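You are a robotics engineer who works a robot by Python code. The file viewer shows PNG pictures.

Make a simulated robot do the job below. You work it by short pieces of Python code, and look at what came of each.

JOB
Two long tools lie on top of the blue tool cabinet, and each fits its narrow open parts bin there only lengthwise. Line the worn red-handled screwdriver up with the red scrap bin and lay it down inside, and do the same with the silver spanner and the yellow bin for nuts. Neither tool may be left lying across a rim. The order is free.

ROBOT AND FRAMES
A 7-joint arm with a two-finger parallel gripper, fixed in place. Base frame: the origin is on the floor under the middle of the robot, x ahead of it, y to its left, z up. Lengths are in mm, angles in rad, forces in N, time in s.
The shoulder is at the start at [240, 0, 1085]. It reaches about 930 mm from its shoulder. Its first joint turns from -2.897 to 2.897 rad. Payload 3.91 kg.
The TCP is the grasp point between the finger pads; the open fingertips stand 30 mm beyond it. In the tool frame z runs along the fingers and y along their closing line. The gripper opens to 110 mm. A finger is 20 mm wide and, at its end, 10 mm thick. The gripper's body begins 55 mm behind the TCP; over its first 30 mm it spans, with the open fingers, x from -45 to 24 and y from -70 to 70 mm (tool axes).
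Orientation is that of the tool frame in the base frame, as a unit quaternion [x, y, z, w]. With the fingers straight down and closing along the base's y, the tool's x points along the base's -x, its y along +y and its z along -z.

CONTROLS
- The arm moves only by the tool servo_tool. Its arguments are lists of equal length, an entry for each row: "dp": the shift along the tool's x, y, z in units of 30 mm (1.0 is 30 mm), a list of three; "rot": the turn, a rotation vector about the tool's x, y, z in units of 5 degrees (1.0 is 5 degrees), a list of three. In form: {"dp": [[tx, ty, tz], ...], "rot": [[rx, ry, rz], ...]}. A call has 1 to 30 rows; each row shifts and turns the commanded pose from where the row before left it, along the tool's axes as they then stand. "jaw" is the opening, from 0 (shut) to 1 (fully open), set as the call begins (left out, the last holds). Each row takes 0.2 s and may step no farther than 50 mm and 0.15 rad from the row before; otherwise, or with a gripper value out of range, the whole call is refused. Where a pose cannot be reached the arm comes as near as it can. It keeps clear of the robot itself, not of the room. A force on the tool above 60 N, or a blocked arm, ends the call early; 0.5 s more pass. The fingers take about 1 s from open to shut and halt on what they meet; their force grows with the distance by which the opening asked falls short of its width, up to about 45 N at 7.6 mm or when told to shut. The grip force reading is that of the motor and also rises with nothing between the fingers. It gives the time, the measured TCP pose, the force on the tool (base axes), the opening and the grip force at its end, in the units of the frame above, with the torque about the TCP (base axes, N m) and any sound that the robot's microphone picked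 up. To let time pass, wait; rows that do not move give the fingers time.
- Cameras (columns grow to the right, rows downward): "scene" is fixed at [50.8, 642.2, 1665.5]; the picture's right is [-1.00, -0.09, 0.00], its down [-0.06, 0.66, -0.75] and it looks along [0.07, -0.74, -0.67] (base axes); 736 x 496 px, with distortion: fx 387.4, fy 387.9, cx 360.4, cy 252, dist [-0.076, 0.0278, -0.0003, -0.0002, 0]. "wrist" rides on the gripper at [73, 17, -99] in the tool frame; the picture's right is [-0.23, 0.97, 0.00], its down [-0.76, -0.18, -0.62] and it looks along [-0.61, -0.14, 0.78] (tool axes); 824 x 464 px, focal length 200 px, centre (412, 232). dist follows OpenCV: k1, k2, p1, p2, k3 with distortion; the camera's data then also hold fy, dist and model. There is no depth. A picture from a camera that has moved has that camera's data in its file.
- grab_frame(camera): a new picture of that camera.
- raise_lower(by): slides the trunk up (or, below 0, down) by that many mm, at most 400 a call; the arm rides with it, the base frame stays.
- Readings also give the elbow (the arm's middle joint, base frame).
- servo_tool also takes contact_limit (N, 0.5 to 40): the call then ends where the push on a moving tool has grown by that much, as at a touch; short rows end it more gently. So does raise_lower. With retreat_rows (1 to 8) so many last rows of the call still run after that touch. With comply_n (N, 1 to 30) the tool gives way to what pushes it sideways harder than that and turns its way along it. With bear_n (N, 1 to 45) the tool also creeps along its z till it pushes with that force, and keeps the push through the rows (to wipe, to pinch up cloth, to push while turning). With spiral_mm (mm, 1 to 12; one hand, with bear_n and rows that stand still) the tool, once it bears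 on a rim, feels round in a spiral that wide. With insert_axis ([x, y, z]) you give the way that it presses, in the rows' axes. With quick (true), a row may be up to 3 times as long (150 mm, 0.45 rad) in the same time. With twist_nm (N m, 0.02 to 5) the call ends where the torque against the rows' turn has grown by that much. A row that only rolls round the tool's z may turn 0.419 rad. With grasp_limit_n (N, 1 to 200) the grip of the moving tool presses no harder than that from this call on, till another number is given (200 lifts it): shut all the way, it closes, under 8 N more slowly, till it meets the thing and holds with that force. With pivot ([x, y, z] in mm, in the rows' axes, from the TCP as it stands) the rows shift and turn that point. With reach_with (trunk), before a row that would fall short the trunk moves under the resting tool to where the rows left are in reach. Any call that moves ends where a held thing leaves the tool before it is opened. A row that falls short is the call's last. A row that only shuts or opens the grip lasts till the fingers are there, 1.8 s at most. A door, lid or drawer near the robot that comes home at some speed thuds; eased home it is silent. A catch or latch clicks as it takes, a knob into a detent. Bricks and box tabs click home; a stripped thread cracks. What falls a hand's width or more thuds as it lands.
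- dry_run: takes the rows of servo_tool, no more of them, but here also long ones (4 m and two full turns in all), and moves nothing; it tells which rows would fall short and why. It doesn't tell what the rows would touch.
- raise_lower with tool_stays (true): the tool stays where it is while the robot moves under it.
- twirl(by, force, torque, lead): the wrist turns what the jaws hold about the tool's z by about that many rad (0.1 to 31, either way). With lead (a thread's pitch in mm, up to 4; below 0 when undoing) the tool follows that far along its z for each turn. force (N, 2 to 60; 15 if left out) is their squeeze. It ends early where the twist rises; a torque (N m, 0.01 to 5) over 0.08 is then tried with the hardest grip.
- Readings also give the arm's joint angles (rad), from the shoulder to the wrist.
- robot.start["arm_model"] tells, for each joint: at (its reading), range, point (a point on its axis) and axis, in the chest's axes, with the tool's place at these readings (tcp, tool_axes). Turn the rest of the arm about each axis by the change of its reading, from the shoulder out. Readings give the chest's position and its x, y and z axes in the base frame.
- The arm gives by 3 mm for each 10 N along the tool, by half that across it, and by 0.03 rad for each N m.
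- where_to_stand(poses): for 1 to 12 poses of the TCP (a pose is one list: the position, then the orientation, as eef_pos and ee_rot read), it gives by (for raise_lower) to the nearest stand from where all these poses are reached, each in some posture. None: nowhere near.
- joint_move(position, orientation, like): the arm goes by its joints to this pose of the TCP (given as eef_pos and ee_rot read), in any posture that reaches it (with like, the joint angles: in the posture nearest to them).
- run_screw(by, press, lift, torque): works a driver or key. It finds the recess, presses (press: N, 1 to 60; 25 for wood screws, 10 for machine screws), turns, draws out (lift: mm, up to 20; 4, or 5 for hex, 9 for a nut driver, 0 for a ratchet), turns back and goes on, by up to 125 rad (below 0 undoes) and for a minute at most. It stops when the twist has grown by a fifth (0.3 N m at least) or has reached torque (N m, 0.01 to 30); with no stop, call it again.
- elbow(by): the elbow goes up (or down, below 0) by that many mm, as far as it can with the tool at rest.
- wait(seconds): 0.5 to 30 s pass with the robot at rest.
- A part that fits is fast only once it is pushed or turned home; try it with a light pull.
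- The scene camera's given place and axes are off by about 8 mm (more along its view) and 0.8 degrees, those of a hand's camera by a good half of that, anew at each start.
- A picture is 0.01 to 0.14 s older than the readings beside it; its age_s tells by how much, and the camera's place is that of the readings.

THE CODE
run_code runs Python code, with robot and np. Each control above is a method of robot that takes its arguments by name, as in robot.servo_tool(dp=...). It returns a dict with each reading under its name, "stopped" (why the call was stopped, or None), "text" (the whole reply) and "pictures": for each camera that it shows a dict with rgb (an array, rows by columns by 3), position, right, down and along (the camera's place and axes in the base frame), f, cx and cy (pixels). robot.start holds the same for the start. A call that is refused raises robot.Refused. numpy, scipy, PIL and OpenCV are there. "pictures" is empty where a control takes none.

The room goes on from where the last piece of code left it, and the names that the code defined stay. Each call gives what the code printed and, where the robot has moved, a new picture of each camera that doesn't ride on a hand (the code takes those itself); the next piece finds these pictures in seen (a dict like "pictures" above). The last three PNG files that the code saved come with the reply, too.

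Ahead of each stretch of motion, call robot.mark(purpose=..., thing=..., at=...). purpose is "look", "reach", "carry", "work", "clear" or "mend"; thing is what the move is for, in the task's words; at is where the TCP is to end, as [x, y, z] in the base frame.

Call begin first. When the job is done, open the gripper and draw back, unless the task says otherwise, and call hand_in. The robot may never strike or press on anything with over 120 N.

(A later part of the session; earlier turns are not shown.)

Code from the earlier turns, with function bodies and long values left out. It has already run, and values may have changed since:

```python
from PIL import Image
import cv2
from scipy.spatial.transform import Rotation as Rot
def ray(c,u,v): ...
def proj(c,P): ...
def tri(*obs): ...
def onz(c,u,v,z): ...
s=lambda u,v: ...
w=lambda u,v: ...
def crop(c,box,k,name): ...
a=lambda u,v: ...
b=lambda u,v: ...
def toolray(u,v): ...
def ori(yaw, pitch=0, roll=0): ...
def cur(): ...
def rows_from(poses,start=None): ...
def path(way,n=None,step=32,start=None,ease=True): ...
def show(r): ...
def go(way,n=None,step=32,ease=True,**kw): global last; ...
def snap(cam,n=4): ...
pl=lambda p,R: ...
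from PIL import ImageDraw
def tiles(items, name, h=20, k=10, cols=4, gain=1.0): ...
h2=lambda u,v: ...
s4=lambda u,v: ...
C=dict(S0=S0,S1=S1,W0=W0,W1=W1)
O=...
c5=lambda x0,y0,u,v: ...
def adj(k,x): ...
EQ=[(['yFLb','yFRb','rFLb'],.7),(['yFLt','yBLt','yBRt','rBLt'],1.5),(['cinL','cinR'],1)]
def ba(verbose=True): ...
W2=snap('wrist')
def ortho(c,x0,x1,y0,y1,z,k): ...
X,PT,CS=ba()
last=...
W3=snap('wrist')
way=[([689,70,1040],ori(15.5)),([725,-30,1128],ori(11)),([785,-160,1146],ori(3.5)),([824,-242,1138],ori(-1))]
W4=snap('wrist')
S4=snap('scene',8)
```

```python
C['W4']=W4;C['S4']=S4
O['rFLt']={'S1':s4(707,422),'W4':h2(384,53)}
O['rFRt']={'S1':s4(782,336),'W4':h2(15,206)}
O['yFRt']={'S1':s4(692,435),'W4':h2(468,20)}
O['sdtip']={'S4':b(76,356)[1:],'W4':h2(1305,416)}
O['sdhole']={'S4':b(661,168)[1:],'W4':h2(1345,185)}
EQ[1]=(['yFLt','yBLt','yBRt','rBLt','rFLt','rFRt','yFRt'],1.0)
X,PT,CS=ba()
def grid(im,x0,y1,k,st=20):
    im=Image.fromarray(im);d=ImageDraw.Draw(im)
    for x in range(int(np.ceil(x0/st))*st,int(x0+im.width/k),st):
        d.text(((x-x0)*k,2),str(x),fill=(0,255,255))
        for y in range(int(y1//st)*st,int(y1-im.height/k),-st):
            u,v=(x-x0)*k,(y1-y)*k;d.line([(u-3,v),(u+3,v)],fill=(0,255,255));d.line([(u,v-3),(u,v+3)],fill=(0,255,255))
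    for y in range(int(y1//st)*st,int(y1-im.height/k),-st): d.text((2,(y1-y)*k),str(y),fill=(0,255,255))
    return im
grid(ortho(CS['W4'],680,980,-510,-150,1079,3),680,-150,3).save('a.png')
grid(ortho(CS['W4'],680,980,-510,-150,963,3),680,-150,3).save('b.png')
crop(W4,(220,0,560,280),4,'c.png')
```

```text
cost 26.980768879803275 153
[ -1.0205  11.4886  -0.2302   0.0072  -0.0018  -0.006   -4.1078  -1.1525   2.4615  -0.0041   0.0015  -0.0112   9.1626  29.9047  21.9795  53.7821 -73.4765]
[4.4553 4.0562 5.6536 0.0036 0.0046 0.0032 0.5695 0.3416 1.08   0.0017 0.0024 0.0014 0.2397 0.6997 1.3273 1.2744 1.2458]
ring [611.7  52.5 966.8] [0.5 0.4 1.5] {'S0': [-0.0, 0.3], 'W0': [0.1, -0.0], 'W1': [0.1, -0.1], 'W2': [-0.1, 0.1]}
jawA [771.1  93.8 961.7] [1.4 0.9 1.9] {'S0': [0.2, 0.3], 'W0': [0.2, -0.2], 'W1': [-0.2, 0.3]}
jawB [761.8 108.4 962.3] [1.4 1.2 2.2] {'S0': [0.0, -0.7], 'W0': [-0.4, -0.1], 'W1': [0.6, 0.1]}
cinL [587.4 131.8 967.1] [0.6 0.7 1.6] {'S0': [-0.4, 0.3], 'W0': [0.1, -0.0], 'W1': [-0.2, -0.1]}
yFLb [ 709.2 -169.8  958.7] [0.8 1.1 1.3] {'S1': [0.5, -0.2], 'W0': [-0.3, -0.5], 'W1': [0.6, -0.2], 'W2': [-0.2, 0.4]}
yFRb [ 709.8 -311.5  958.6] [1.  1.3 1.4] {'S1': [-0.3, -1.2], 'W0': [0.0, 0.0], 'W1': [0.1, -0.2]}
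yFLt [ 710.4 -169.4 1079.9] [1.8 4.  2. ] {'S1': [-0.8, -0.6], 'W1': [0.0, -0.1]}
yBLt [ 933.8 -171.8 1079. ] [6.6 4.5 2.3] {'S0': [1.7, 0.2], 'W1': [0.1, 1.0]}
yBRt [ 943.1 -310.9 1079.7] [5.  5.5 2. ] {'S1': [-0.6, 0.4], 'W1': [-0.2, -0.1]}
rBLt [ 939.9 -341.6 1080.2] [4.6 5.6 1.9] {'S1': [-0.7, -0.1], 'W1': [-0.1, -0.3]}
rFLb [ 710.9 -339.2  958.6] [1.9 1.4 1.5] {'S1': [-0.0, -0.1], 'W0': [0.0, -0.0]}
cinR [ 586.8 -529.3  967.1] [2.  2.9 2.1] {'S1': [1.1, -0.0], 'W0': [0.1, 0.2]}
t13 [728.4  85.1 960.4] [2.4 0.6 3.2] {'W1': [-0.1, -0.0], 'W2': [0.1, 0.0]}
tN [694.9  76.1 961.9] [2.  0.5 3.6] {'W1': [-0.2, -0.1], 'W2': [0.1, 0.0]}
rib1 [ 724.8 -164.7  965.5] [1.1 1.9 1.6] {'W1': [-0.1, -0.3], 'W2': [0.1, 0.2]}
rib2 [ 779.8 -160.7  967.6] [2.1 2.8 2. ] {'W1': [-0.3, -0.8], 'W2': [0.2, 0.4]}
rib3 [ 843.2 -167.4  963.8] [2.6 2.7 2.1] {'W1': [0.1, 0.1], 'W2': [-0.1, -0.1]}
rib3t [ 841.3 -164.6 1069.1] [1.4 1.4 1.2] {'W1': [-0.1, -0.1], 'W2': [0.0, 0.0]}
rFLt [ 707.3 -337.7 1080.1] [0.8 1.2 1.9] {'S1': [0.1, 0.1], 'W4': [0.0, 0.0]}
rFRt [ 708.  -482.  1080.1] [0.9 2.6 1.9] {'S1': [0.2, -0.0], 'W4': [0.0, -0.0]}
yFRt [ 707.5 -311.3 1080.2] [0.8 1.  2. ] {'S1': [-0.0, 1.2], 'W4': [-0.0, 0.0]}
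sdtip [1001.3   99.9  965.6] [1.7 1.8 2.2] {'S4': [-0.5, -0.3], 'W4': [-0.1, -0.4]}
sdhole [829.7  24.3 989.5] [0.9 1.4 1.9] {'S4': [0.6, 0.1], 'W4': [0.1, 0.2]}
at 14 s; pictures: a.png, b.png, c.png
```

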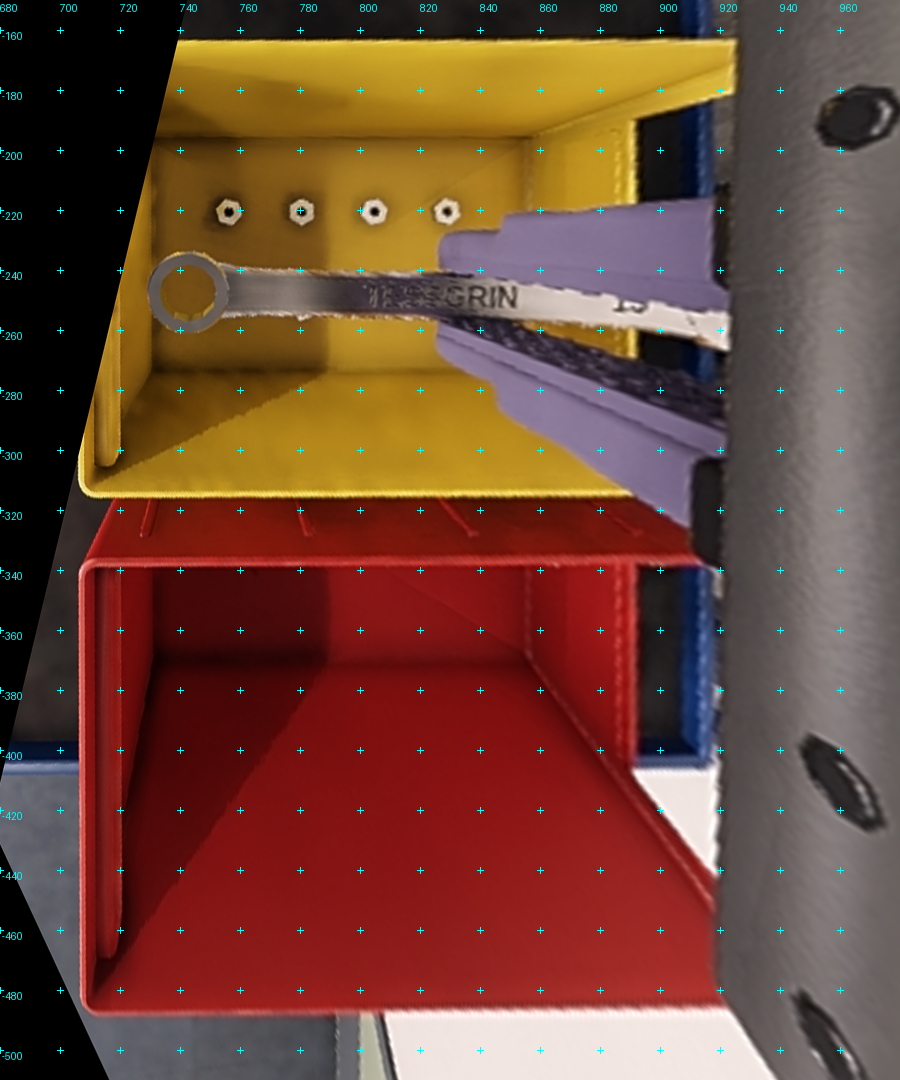

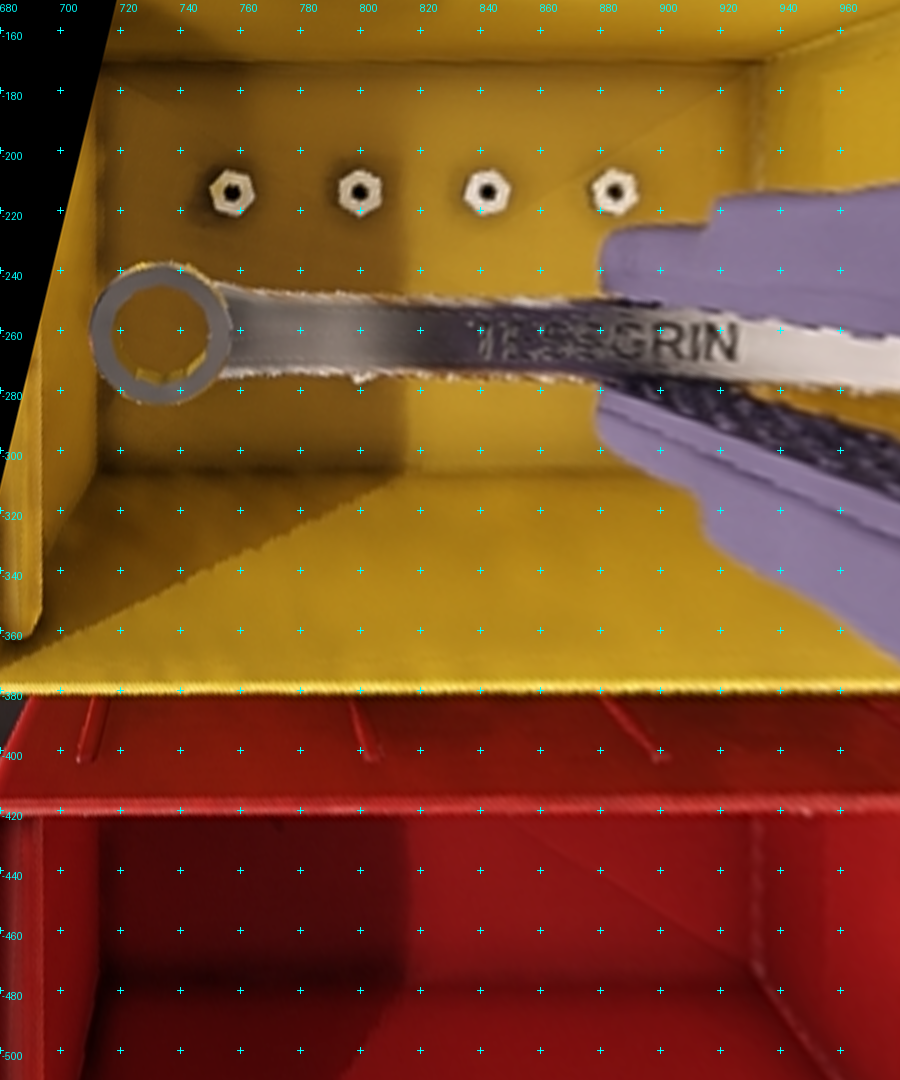

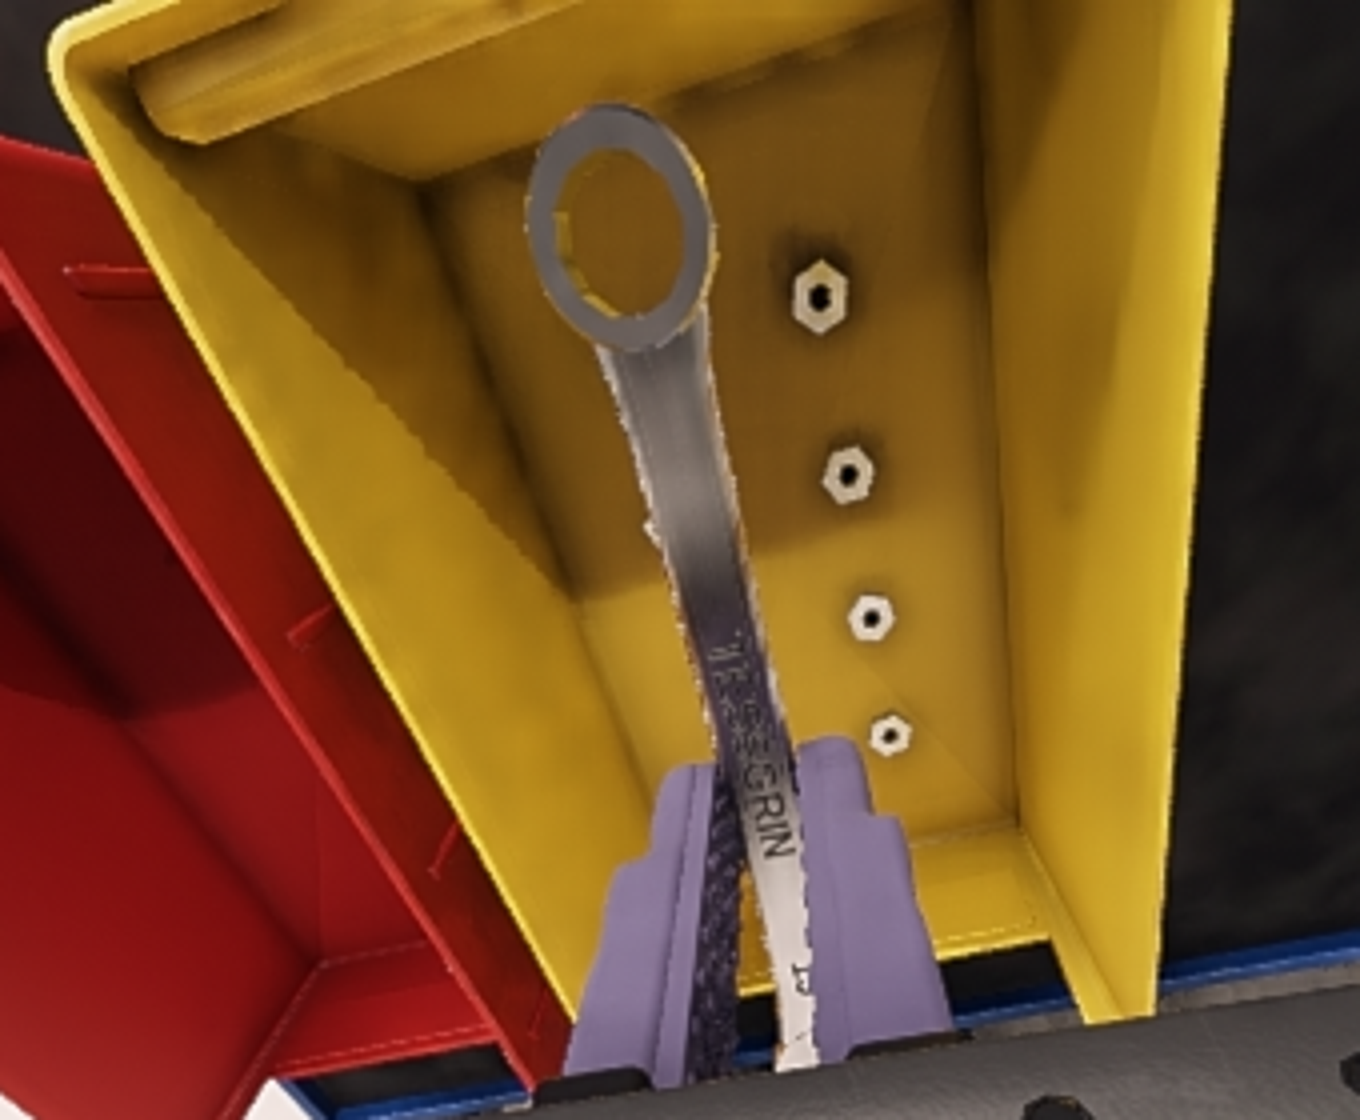

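```python
robot.mark(purpose='carry',thing='silver spanner into the yellow bin',at=[820,-240.3,993])
go([([820.5,-241.3,1100],ori(-0.4)),([820,-241,1030],ori(-0.2))],n=7)
W5=snap('wrist');C['W5']=W5;c=adj('W5',X)
crop(W5,(0,0,824,464),2,'a.png');grid(ortho(c,690,960,-330,-150,967,4),690,-150,4).save('b.png')
```

```text
clock: 15.6
eef_pos: [820.9, -239.3, 1030.3]
ee_rot: [0.002, 1.0, -0.002, 0.0]
wrist_force: [-0.4, -0.9, -0.8]
torque: [0.02, 0.0, 0.03]
opening: 12.8
gripper_force: 44.9
joint angles: [-0.19, 1.847, 1.562, 1.126, 1.321, 1.693, 2.194]
elbow: [586.3, 31.1, 1181.4]
joints allow a turn about the tool's z of: [0.698, -5.236]
trunk travel left (down, up): [-599.0, 84.0]
chest position: [139.7, -0.0, 1082.0]
chest axes: [[1.0, 0.0, -0.0001], [0.0, 1.0, 0.0], [0.0001, 0.0, 1.0]]
at 16 s; pictures: scene, a.png, b.png
```

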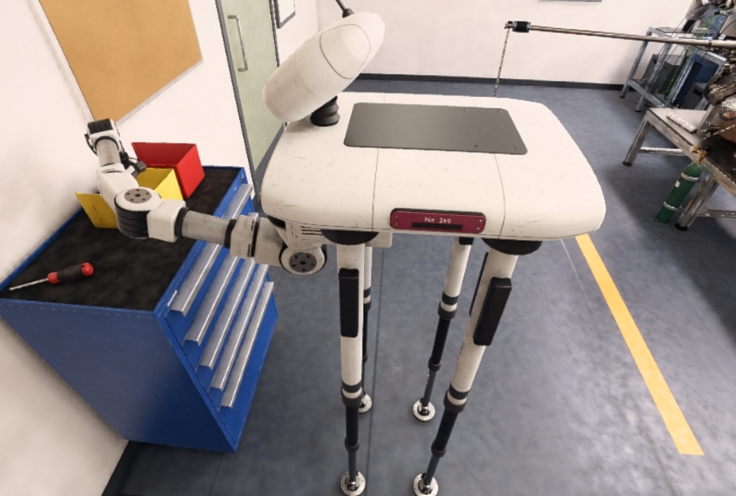

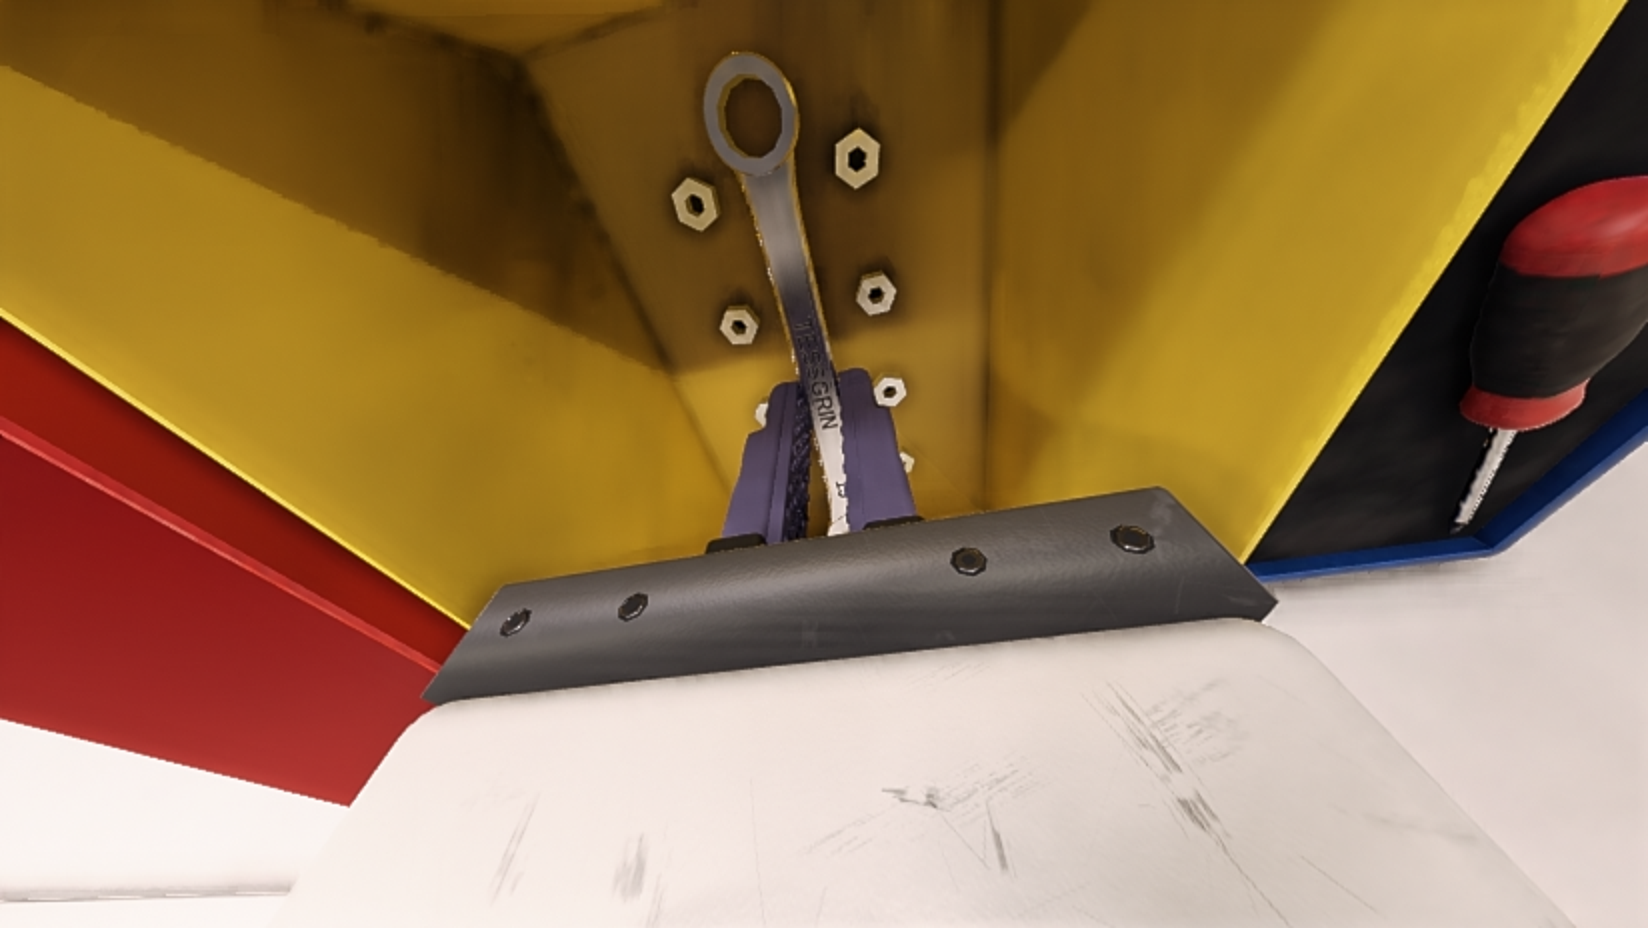

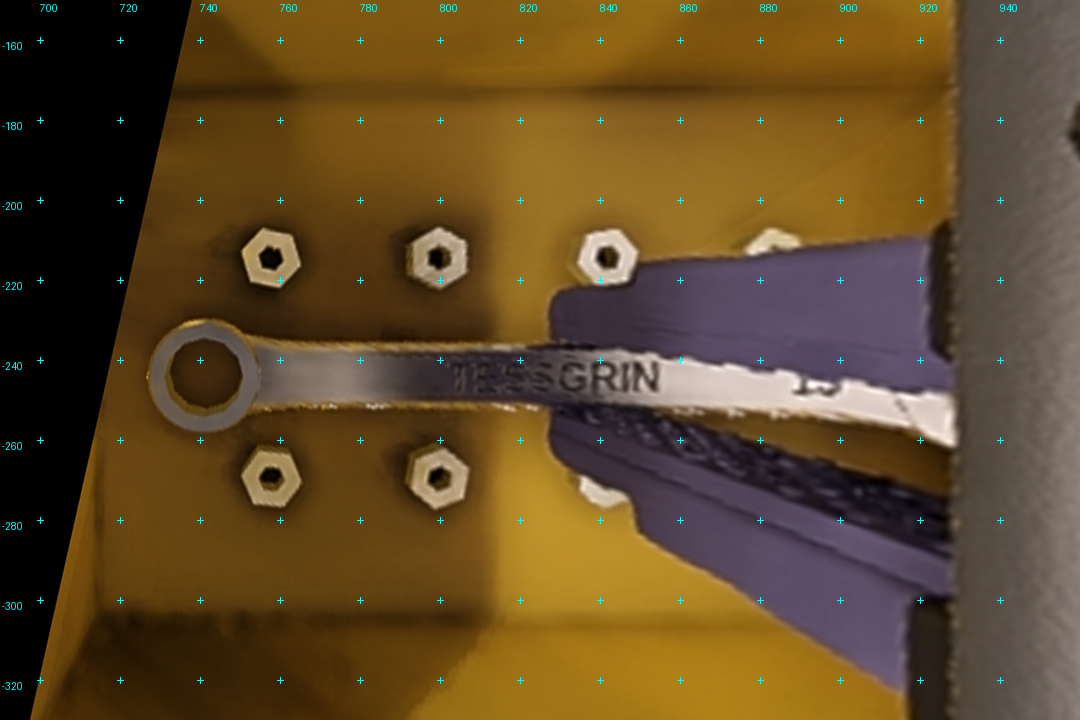

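```python
R_=ori(-0.2)
zs=[1025.4,1020.5,1015.6,1010.7,1005.8,1001.5,998,996,994.5,993,991.5,990]
ps=[(np.array([820.8,-239.3-1.2*min(1,(i+1)/4),z]),R_) for i,z in enumerate(zs)]
last=robot.servo_tool(**rows_from(ps),contact_limit=2.5);print(last['text'])
W6=snap('wrist');crop(W6,(0,0,824,464),2,'a.png')
```

```text
clock: 18.3
eef_pos: [821.3, -240.7, 993.9]
ee_rot: [0.003, 1.0, 0.0, -0.001]
wrist_force: [0.2, 0.3, 0.2]
torque: [0.0, 0.01, 0.02]
opening: 12.8
gripper_force: 45.1
joint angles: [-0.204, 1.803, 1.588, 1.171, 1.351, 1.644, 2.173]
elbow: [587.7, 35.5, 1167.2]
joints allow a turn about the tool's z of: [0.698, -5.236]
trunk travel left (down, up): [-598.0, 84.0]
chest position: [139.5, -0.0, 1082.0]
chest axes: [[1.0, 0.0, 0.0001], [0.0, 1.0, 0.0001], [-0.0001, -0.0001, 1.0]]
stopped in row 11: the force on the tool changed by as much as was asked; the commanded pose now lies on the row's line, as far along as the tool got
at 18 s; pictures: scene, a.png
```

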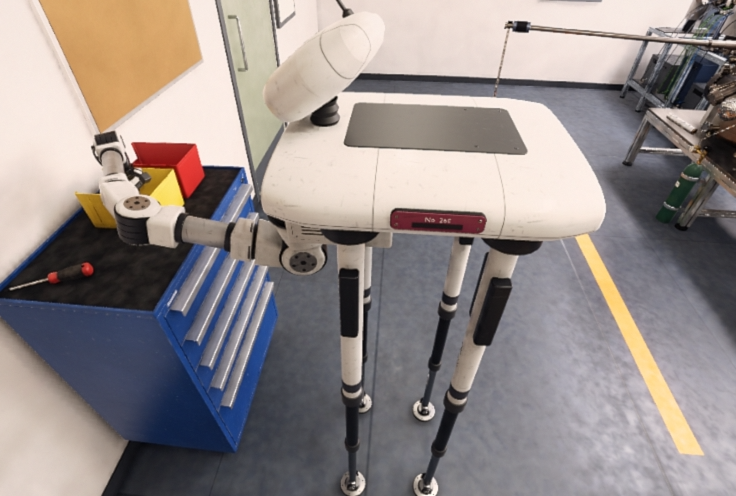

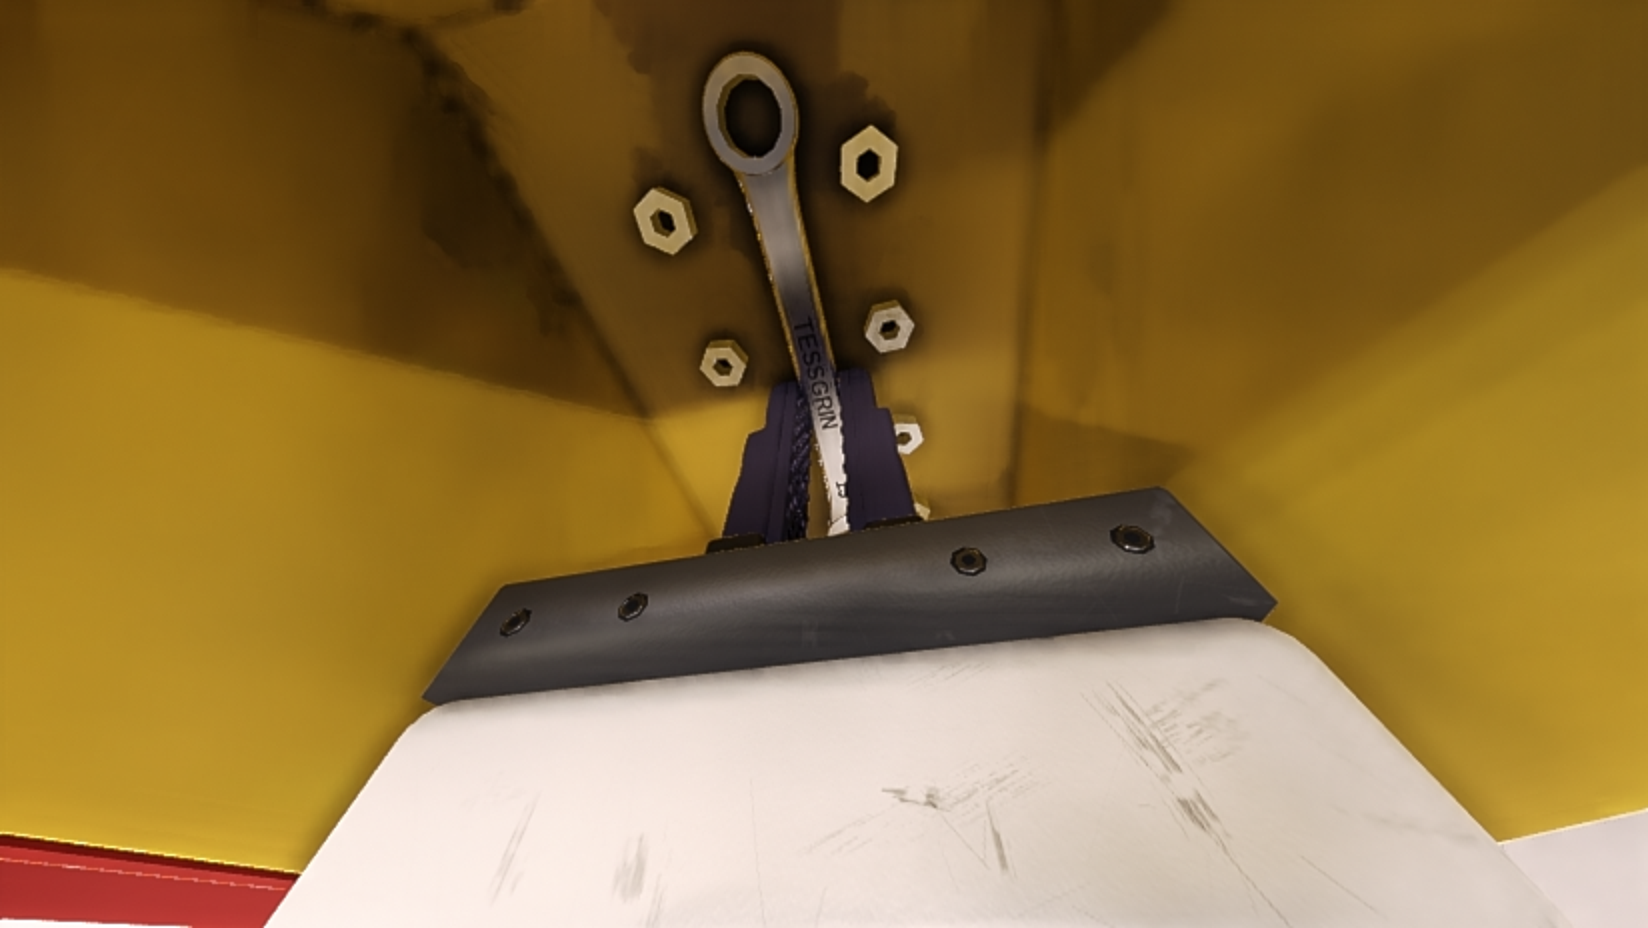

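```python
C['W6']=W6
O['n1']={'W4':h2(850,148.5),'W5':h2(857.5,158.5),'W6':h2(869,164)}
O['n2']={'W4':h2(864,237),'W5':h2(876,294),'W6':h2(890,328)}
O['n3']={'W4':h2(875.5,309),'W5':h2(890.5,392)}
O['n5']={'W5':h2(694.5,204.5),'W6':h2(663.5,222.5)}
O['n6']={'W5':h2(738.5,327),'W6':h2(722.5,366)}
X,PT,CS=ba(False);print(X[:12].round(4));print({k:PT[k].round(1).tolist() for k in PT})
ims=[ortho(CS[k],800,1020,-10,120,977,5) for k in('W4','S4')]
im=np.vstack([np.array(grid((255*(i/255.)**.6).astype(np.uint8),800,120,5)) for i in ims]);Image.fromarray(im).save('a.png')
it=[]
for sk,wk in(('S0','W0'),('S1','W1'),('S4','W4')):
    it.append((sk,C[sk],*proj(CS[sk],C[wk]['position'])[0]))
    print(proj(CS[sk],C[wk]['position']+[0,0,-10])-proj(CS[sk],C[wk]['position']),proj(CS[sk],C[wk]['position']+[-10,0,0])-proj(CS[sk],C[wk]['position']),proj(CS[sk],CS[wk]['position'])-proj(CS[sk],C[wk]['position']))
tiles(it,'b.png',h=20,k=12,cols=3,gain=1.4)
for p in (0,4,8):
  print(p,robot.where_to_stand(poses=[pl([790,-411,1142],ori(0,p)),pl([783,-411,1000],ori(0))])['text'])
```

```text
[-1.109  11.3677 -0.4634  0.007  -0.002  -0.0058 -4.0165 -1.1345  2.5188 -0.0038  0.0008 -0.0114]
{'ring': [611.7, 52.5, 966.8], 'jawA': [771.1, 93.8, 961.8], 'jawB': [761.8, 108.5, 962.4], 'cinL': [587.5, 131.8, 967.1], 'yFLb': [709.3, -169.8, 958.8], 'yFRb': [710.0, -311.4, 958.6], 'yFLt': [710.3, -169.1, 1080.0], 'yBLt': [933.8, -171.7, 1079.1], 'yBRt': [943.1, -310.8, 1079.9], 'rBLt': [939.9, -341.5, 1080.4], 'rFLb': [711.1, -339.2, 958.7], 'cinR': [587.0, -529.5, 967.1], 't13': [728.6, 85.1, 960.3], 'tN': [695.1, 76.1, 961.7], 'rib1': [724.8, -164.6, 965.5], 'rib2': [779.8, -160.6, 967.7], 'rib3': [843.3, -167.4, 963.9], 'rib3t': [841.3, -164.5, 1069.2], 'rFLt': [707.4, -337.6, 1080.3], 'rFRt': [708.1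, -481.7, 1080.3], 'yFRt': [707.6, -311.2, 1080.4], 'sdtip': [1001.3, 99.9, 965.7], 'sdhole': [829.8, 24.2, 989.4], 'n1': [757.5, -214.5, 970.2], 'n2': [799.0, -214.3, 968.2], 'n3': [840.4, -214.1, 969.9], 'n5': [757.8, -269.4, 967.3], 'n6': [800.1, -269.9, 965.8]}
[[0.77235795 3.72063291]] [[3.84627597 0.09630388]] [[-1.20155386  0.70687646]]
[[1.84726494 3.69169056]] [[4.27272256 0.21932309]] [[-1.36346692  0.92507868]]
[[1.46989273 3.54511281]] [[3.49170898 0.0675274 ]] [[-0.75848945  0.67558097]]
0 by: None
4 by: None
8 by: None
at 18 s; pictures: scene, a.png, b.png
```

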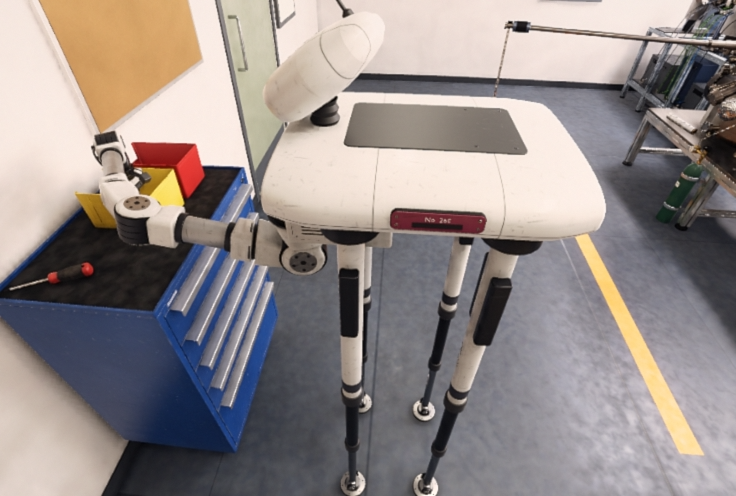

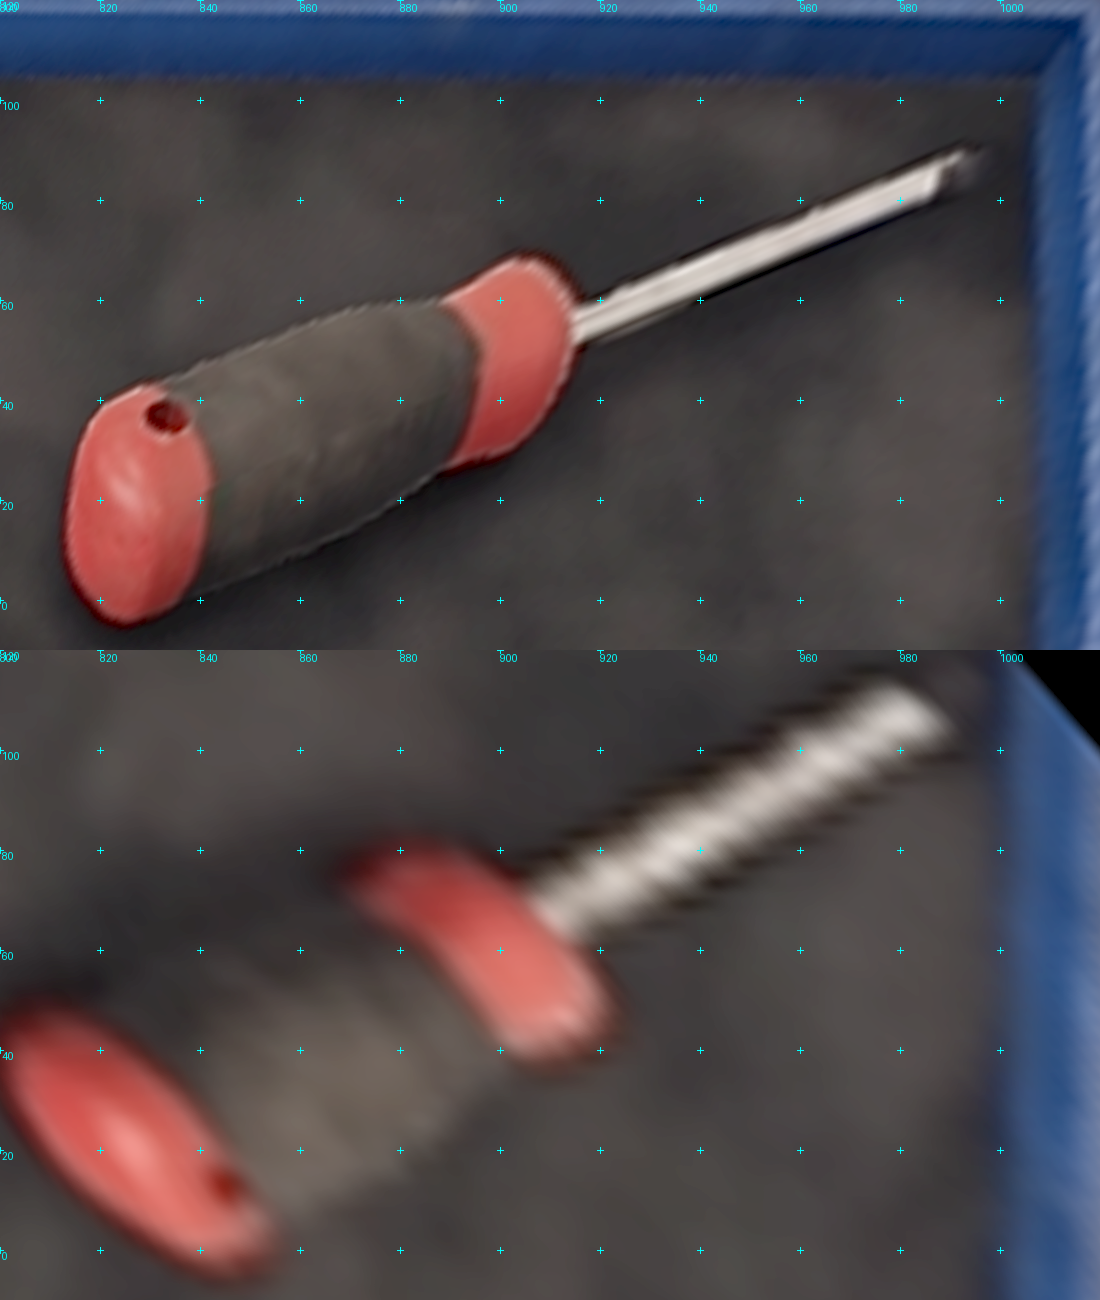

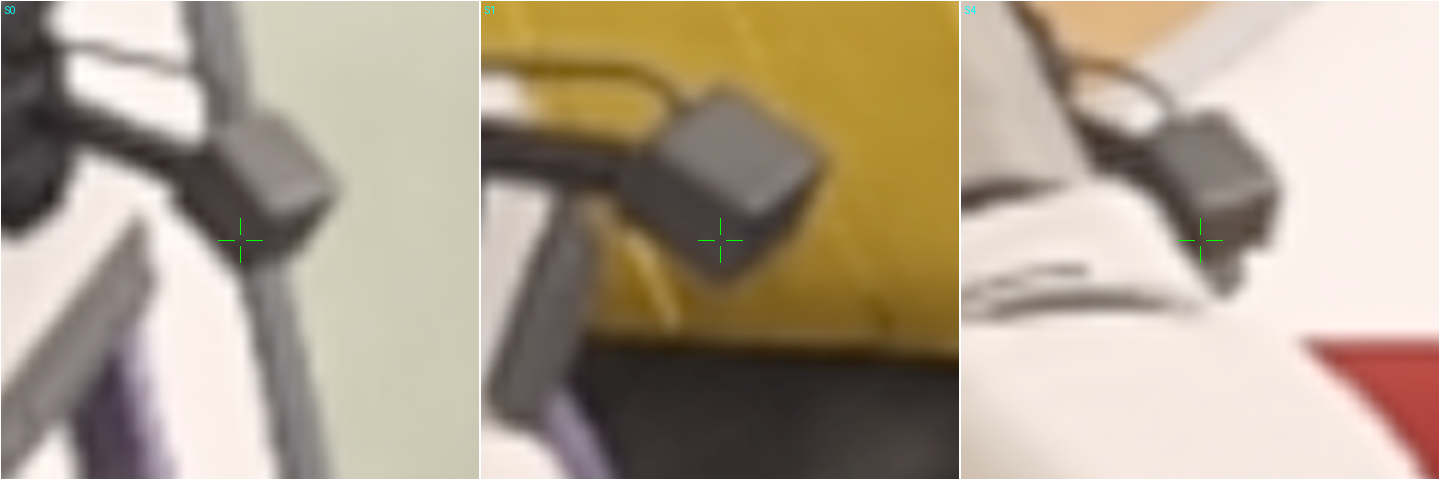

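```python
AM=robot.start['arm_model'];q0=np.array(AM['at']);ax=np.array(AM['axis']);ax/=np.linalg.norm(ax,axis=1)[:,None];pt=np.array(AM['point']);rg=np.array(AM['range'])
def fk(q,chest):
    R=np.eye(3);t=np.zeros(3);pts=[]
    for i in range(7):
        pts.append(R@pt[i]+t+chest)
        Ri=Rot.from_rotvec(ax[i]*(q[i]-q0[i])).as_matrix();t=t+R@(pt[i]-Ri@pt[i]);R=R@Ri
    return R@AM['tcp']+t+chest,Rot.from_matrix(R@np.array(AM['tool_axes']).T),np.array(pts)
p,R,pts=fk(last['joint angles'],np.array(last['chest position']));print(p,R.as_quat(),pts[3],pts[5])
for j4 in (0.035,.2,.3,.4,.5,.6,.7,.86):
    q=q0.copy();q[3]=j4;pts=fk(q,np.zeros(3))[2];print(j4,np.linalg.norm(pts[5]-pts[1]).round(1))
for pos in ([783,-411,1000],[790,-411,1080],[790,-411,1142]):
  for p in (0,5,10,15,20):
    w_=np.array(pos)+ori(0,p).apply([0,0,-205])
    print(pos,p,robot.where_to_stand(poses=[pl(pos,ori(0,p))])['text'],[np.linalg.norm(w_-[240,0,z]).round() for z in(1082,1162)])
```

```text
[ 820.3085868  -240.51142464  993.61919554] [ 0.00226887  0.99999721 -0.00013499  0.00064158] [ 589.86404981   36.48935997 1164.28114964] [ 820.02870151 -240.50987136 1198.61904574]
0.035 721.2
0.2 723.5
0.3 722.5
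0.4 719.7
0.5 715.1
0.6 708.8
0.7 700.6
0.86 683.9
[783, -411, 1000] 0 by: None [np.float64(692.0), np.float64(682.0)]
[783, -411, 1000] 5 by: 0.0 [np.float64(678.0), np.float64(668.0)]
[783, -411, 1000] 10 by: 0.0 [np.float64(664.0), np.float64(654.0)]
[783, -411, 1000] 15 by: 0.0 [np.float64(650.0), np.float64(641.0)]
[783, -411, 1000] 20 by: 0.0 [np.float64(636.0), np.float64(627.0)]
[790, -411, 1080] 0 by: None [np.float64(716.0), np.float64(698.0)]
[790, -411, 1080] 5 by: None [np.float64(702.0), np.float64(683.0)]
[790, -411, 1080] 10 by: None [np.float64(688.0), np.float64(669.0)]
[790, -411, 1080] 15 by: 0.0 [np.float64(674.0), np.float64(655.0)]
[790, -411, 1080] 20 by: 0.0 [np.float64(660.0), np.float64(641.0)]
[790, -411, 1142] 0 by: None [np.float64(736.0), np.float64(711.0)]
[790, -411, 1142] 5 by: None [np.float64(722.0), np.float64(697.0)]
[790, -411, 1142] 10 by: None [np.float64(709.0), np.float64(683.0)]
[790, -411, 1142] 15 by: None [np.float64(695.0), np.float64(669.0)]
[790, -411, 1142] 20 by: 0.0 [np.float64(680.0), np.float64(655.0)]
at 18 s; pictures: scene
```

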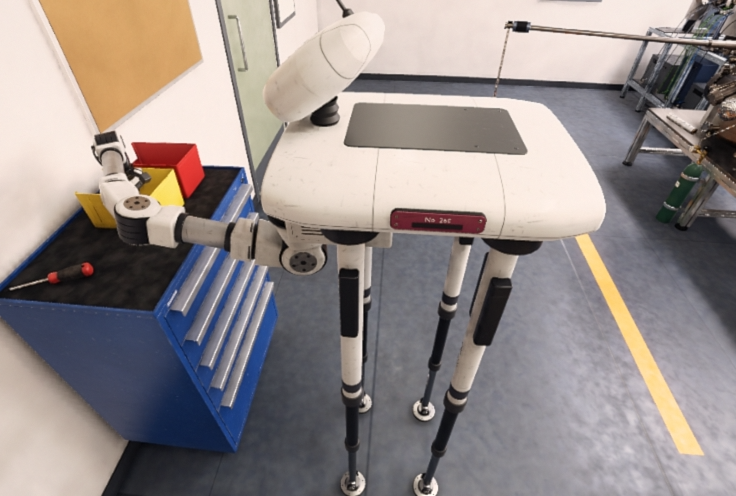

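```python
def wd(pos,R,z=1082): return round(float(np.linalg.norm(np.array(pos)+R.apply([0,0,-205])-[239.5,0,z])))
for pos,p,r_ in (([783,-411,1000],0,0),([790,-411,1040],0,0),([790,-411,1080],0,0),([790,-411,1080],5,0),([790,-411,1080],8,0),([790,-411,1080],10,0),([790,-411,1142],10,0),([790,-411,1142],12,0),([790,-411,1142],15,0),([790,-411,1142],18,0)):
    R=ori(0,p,r_)
    ps=[(np.array([821,-241,1100.]),ori(0,5))]
    ps+=path([(pos,R)],n=14,start=ps[0])
    print(pos,p,wd(pos,R),robot.dry_run(**rows_from(ps))['text'])
```

```text
[783, -411, 1000] 0 692 every row is in reach
[790, -411, 1040] 0 706 every row is in reach
[790, -411, 1080] 0 716 every row is in reach
[790, -411, 1080] 5 703 every row is in reach
[790, -411, 1080] 8 694 every row is in reach
[790, -411, 1080] 10 688 every row is in reach
[790, -411, 1142] 10 709 every row is in reach
[790, -411, 1142] 12 703 every row is in reach
[790, -411, 1142] 15 695 every row is in reach
[790, -411, 1142] 18 686 every row is in reach
at 18 s; pictures: scene
```

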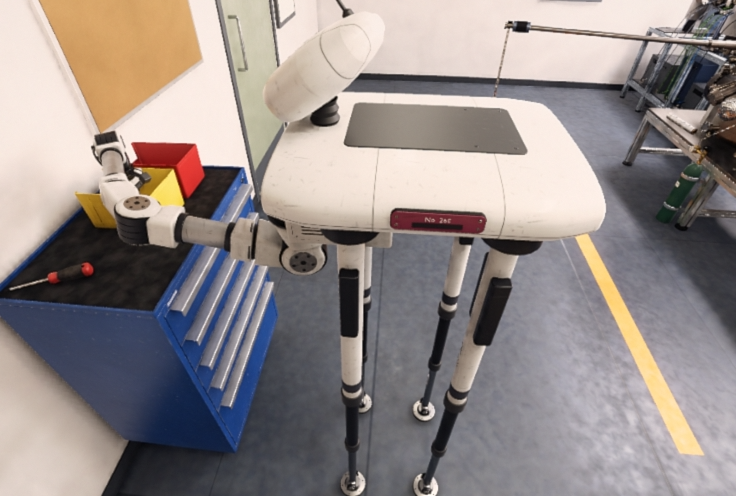

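```python
robot.mark(purpose='clear',thing='silver spanner',at=[821,-228,1136])
ps=[cur()]+path([([821.3,-240.7,1085],ori(0)),([821,-228,1136],ori(1))],n=7)
last=robot.servo_tool(**rows_from(ps),jaw=0.19);print(last['text'])
W7=snap('wrist',2);crop(W7,(0,0,824,464),2,'a.png')
if last['stopped'] is None and last['eef_pos'][2]>1128:
    robot.mark(purpose='reach',thing='red-handled screwdriver',at=[869,41,997])
    go([([836,-130,1142],ori(9)),([862,5,1112],ori(21)),([869,41,1072],ori(23.5))],jaw=0.55,step=32)
    W8=snap('wrist');C['W8']=W8;crop(W8,(0,0,824,464),2,'b.png')
    grid((255*(ortho(adj('W8',X),800,1020,-10,120,976,5)/255.)**.7).astype(np.uint8),800,120,5).save('c.png')
```

```text
clock: 20.7
eef_pos: [819.5, -229.7, 1136.3]
ee_rot: [-0.009, 1.0, 0.0, 0.003]
wrist_force: [-0.6, 0.2, 0.2]
torque: [0.01, -0.01, 0.0]
opening: 21.0
gripper_force: 0.0
joint angles: [-0.134, 1.981, 1.504, 0.939, 1.272, 1.857, 2.262]
elbow: [569.8, 8.7, 1226.8]
joints allow a turn about the tool's z of: [0.698, -5.236]
trunk travel left (down, up): [-598.0, 84.0]
chest position: [139.5, -0.0, 1082.0]
chest axes: [[1.0, 0.0, 0.0001], [0.0, 1.0, 0.0], [-0.0001, 0.0, 1.0]]
clock: 23.7
eef_pos: [868.6, 42.4, 1073.9]
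ee_rot: [-0.203, 0.979, -0.001, -0.001]
wrist_force: [-0.1, 0.2, 1.3]
torque: [0.0, 0.06, -0.02]
opening: 60.9
gripper_force: 0.0
joint angles: [-0.616, 1.883, 1.51, 1.044, 1.325, 1.777, 2.269]
elbow: [541.0, 168.5, 1195.1]
joints allow a turn about the tool's z of: [0.698, -5.411]
trunk travel left (down, up): [-598.0, 84.0]
chest position: [139.6, -0.0, 1082.0]
chest axes: [[1.0, 0.0, 0.0], [0.0, 1.0, 0.0], [0.0, 0.0, 1.0]]
at 24 s; pictures: scene, a.png, b.png, c.png
```

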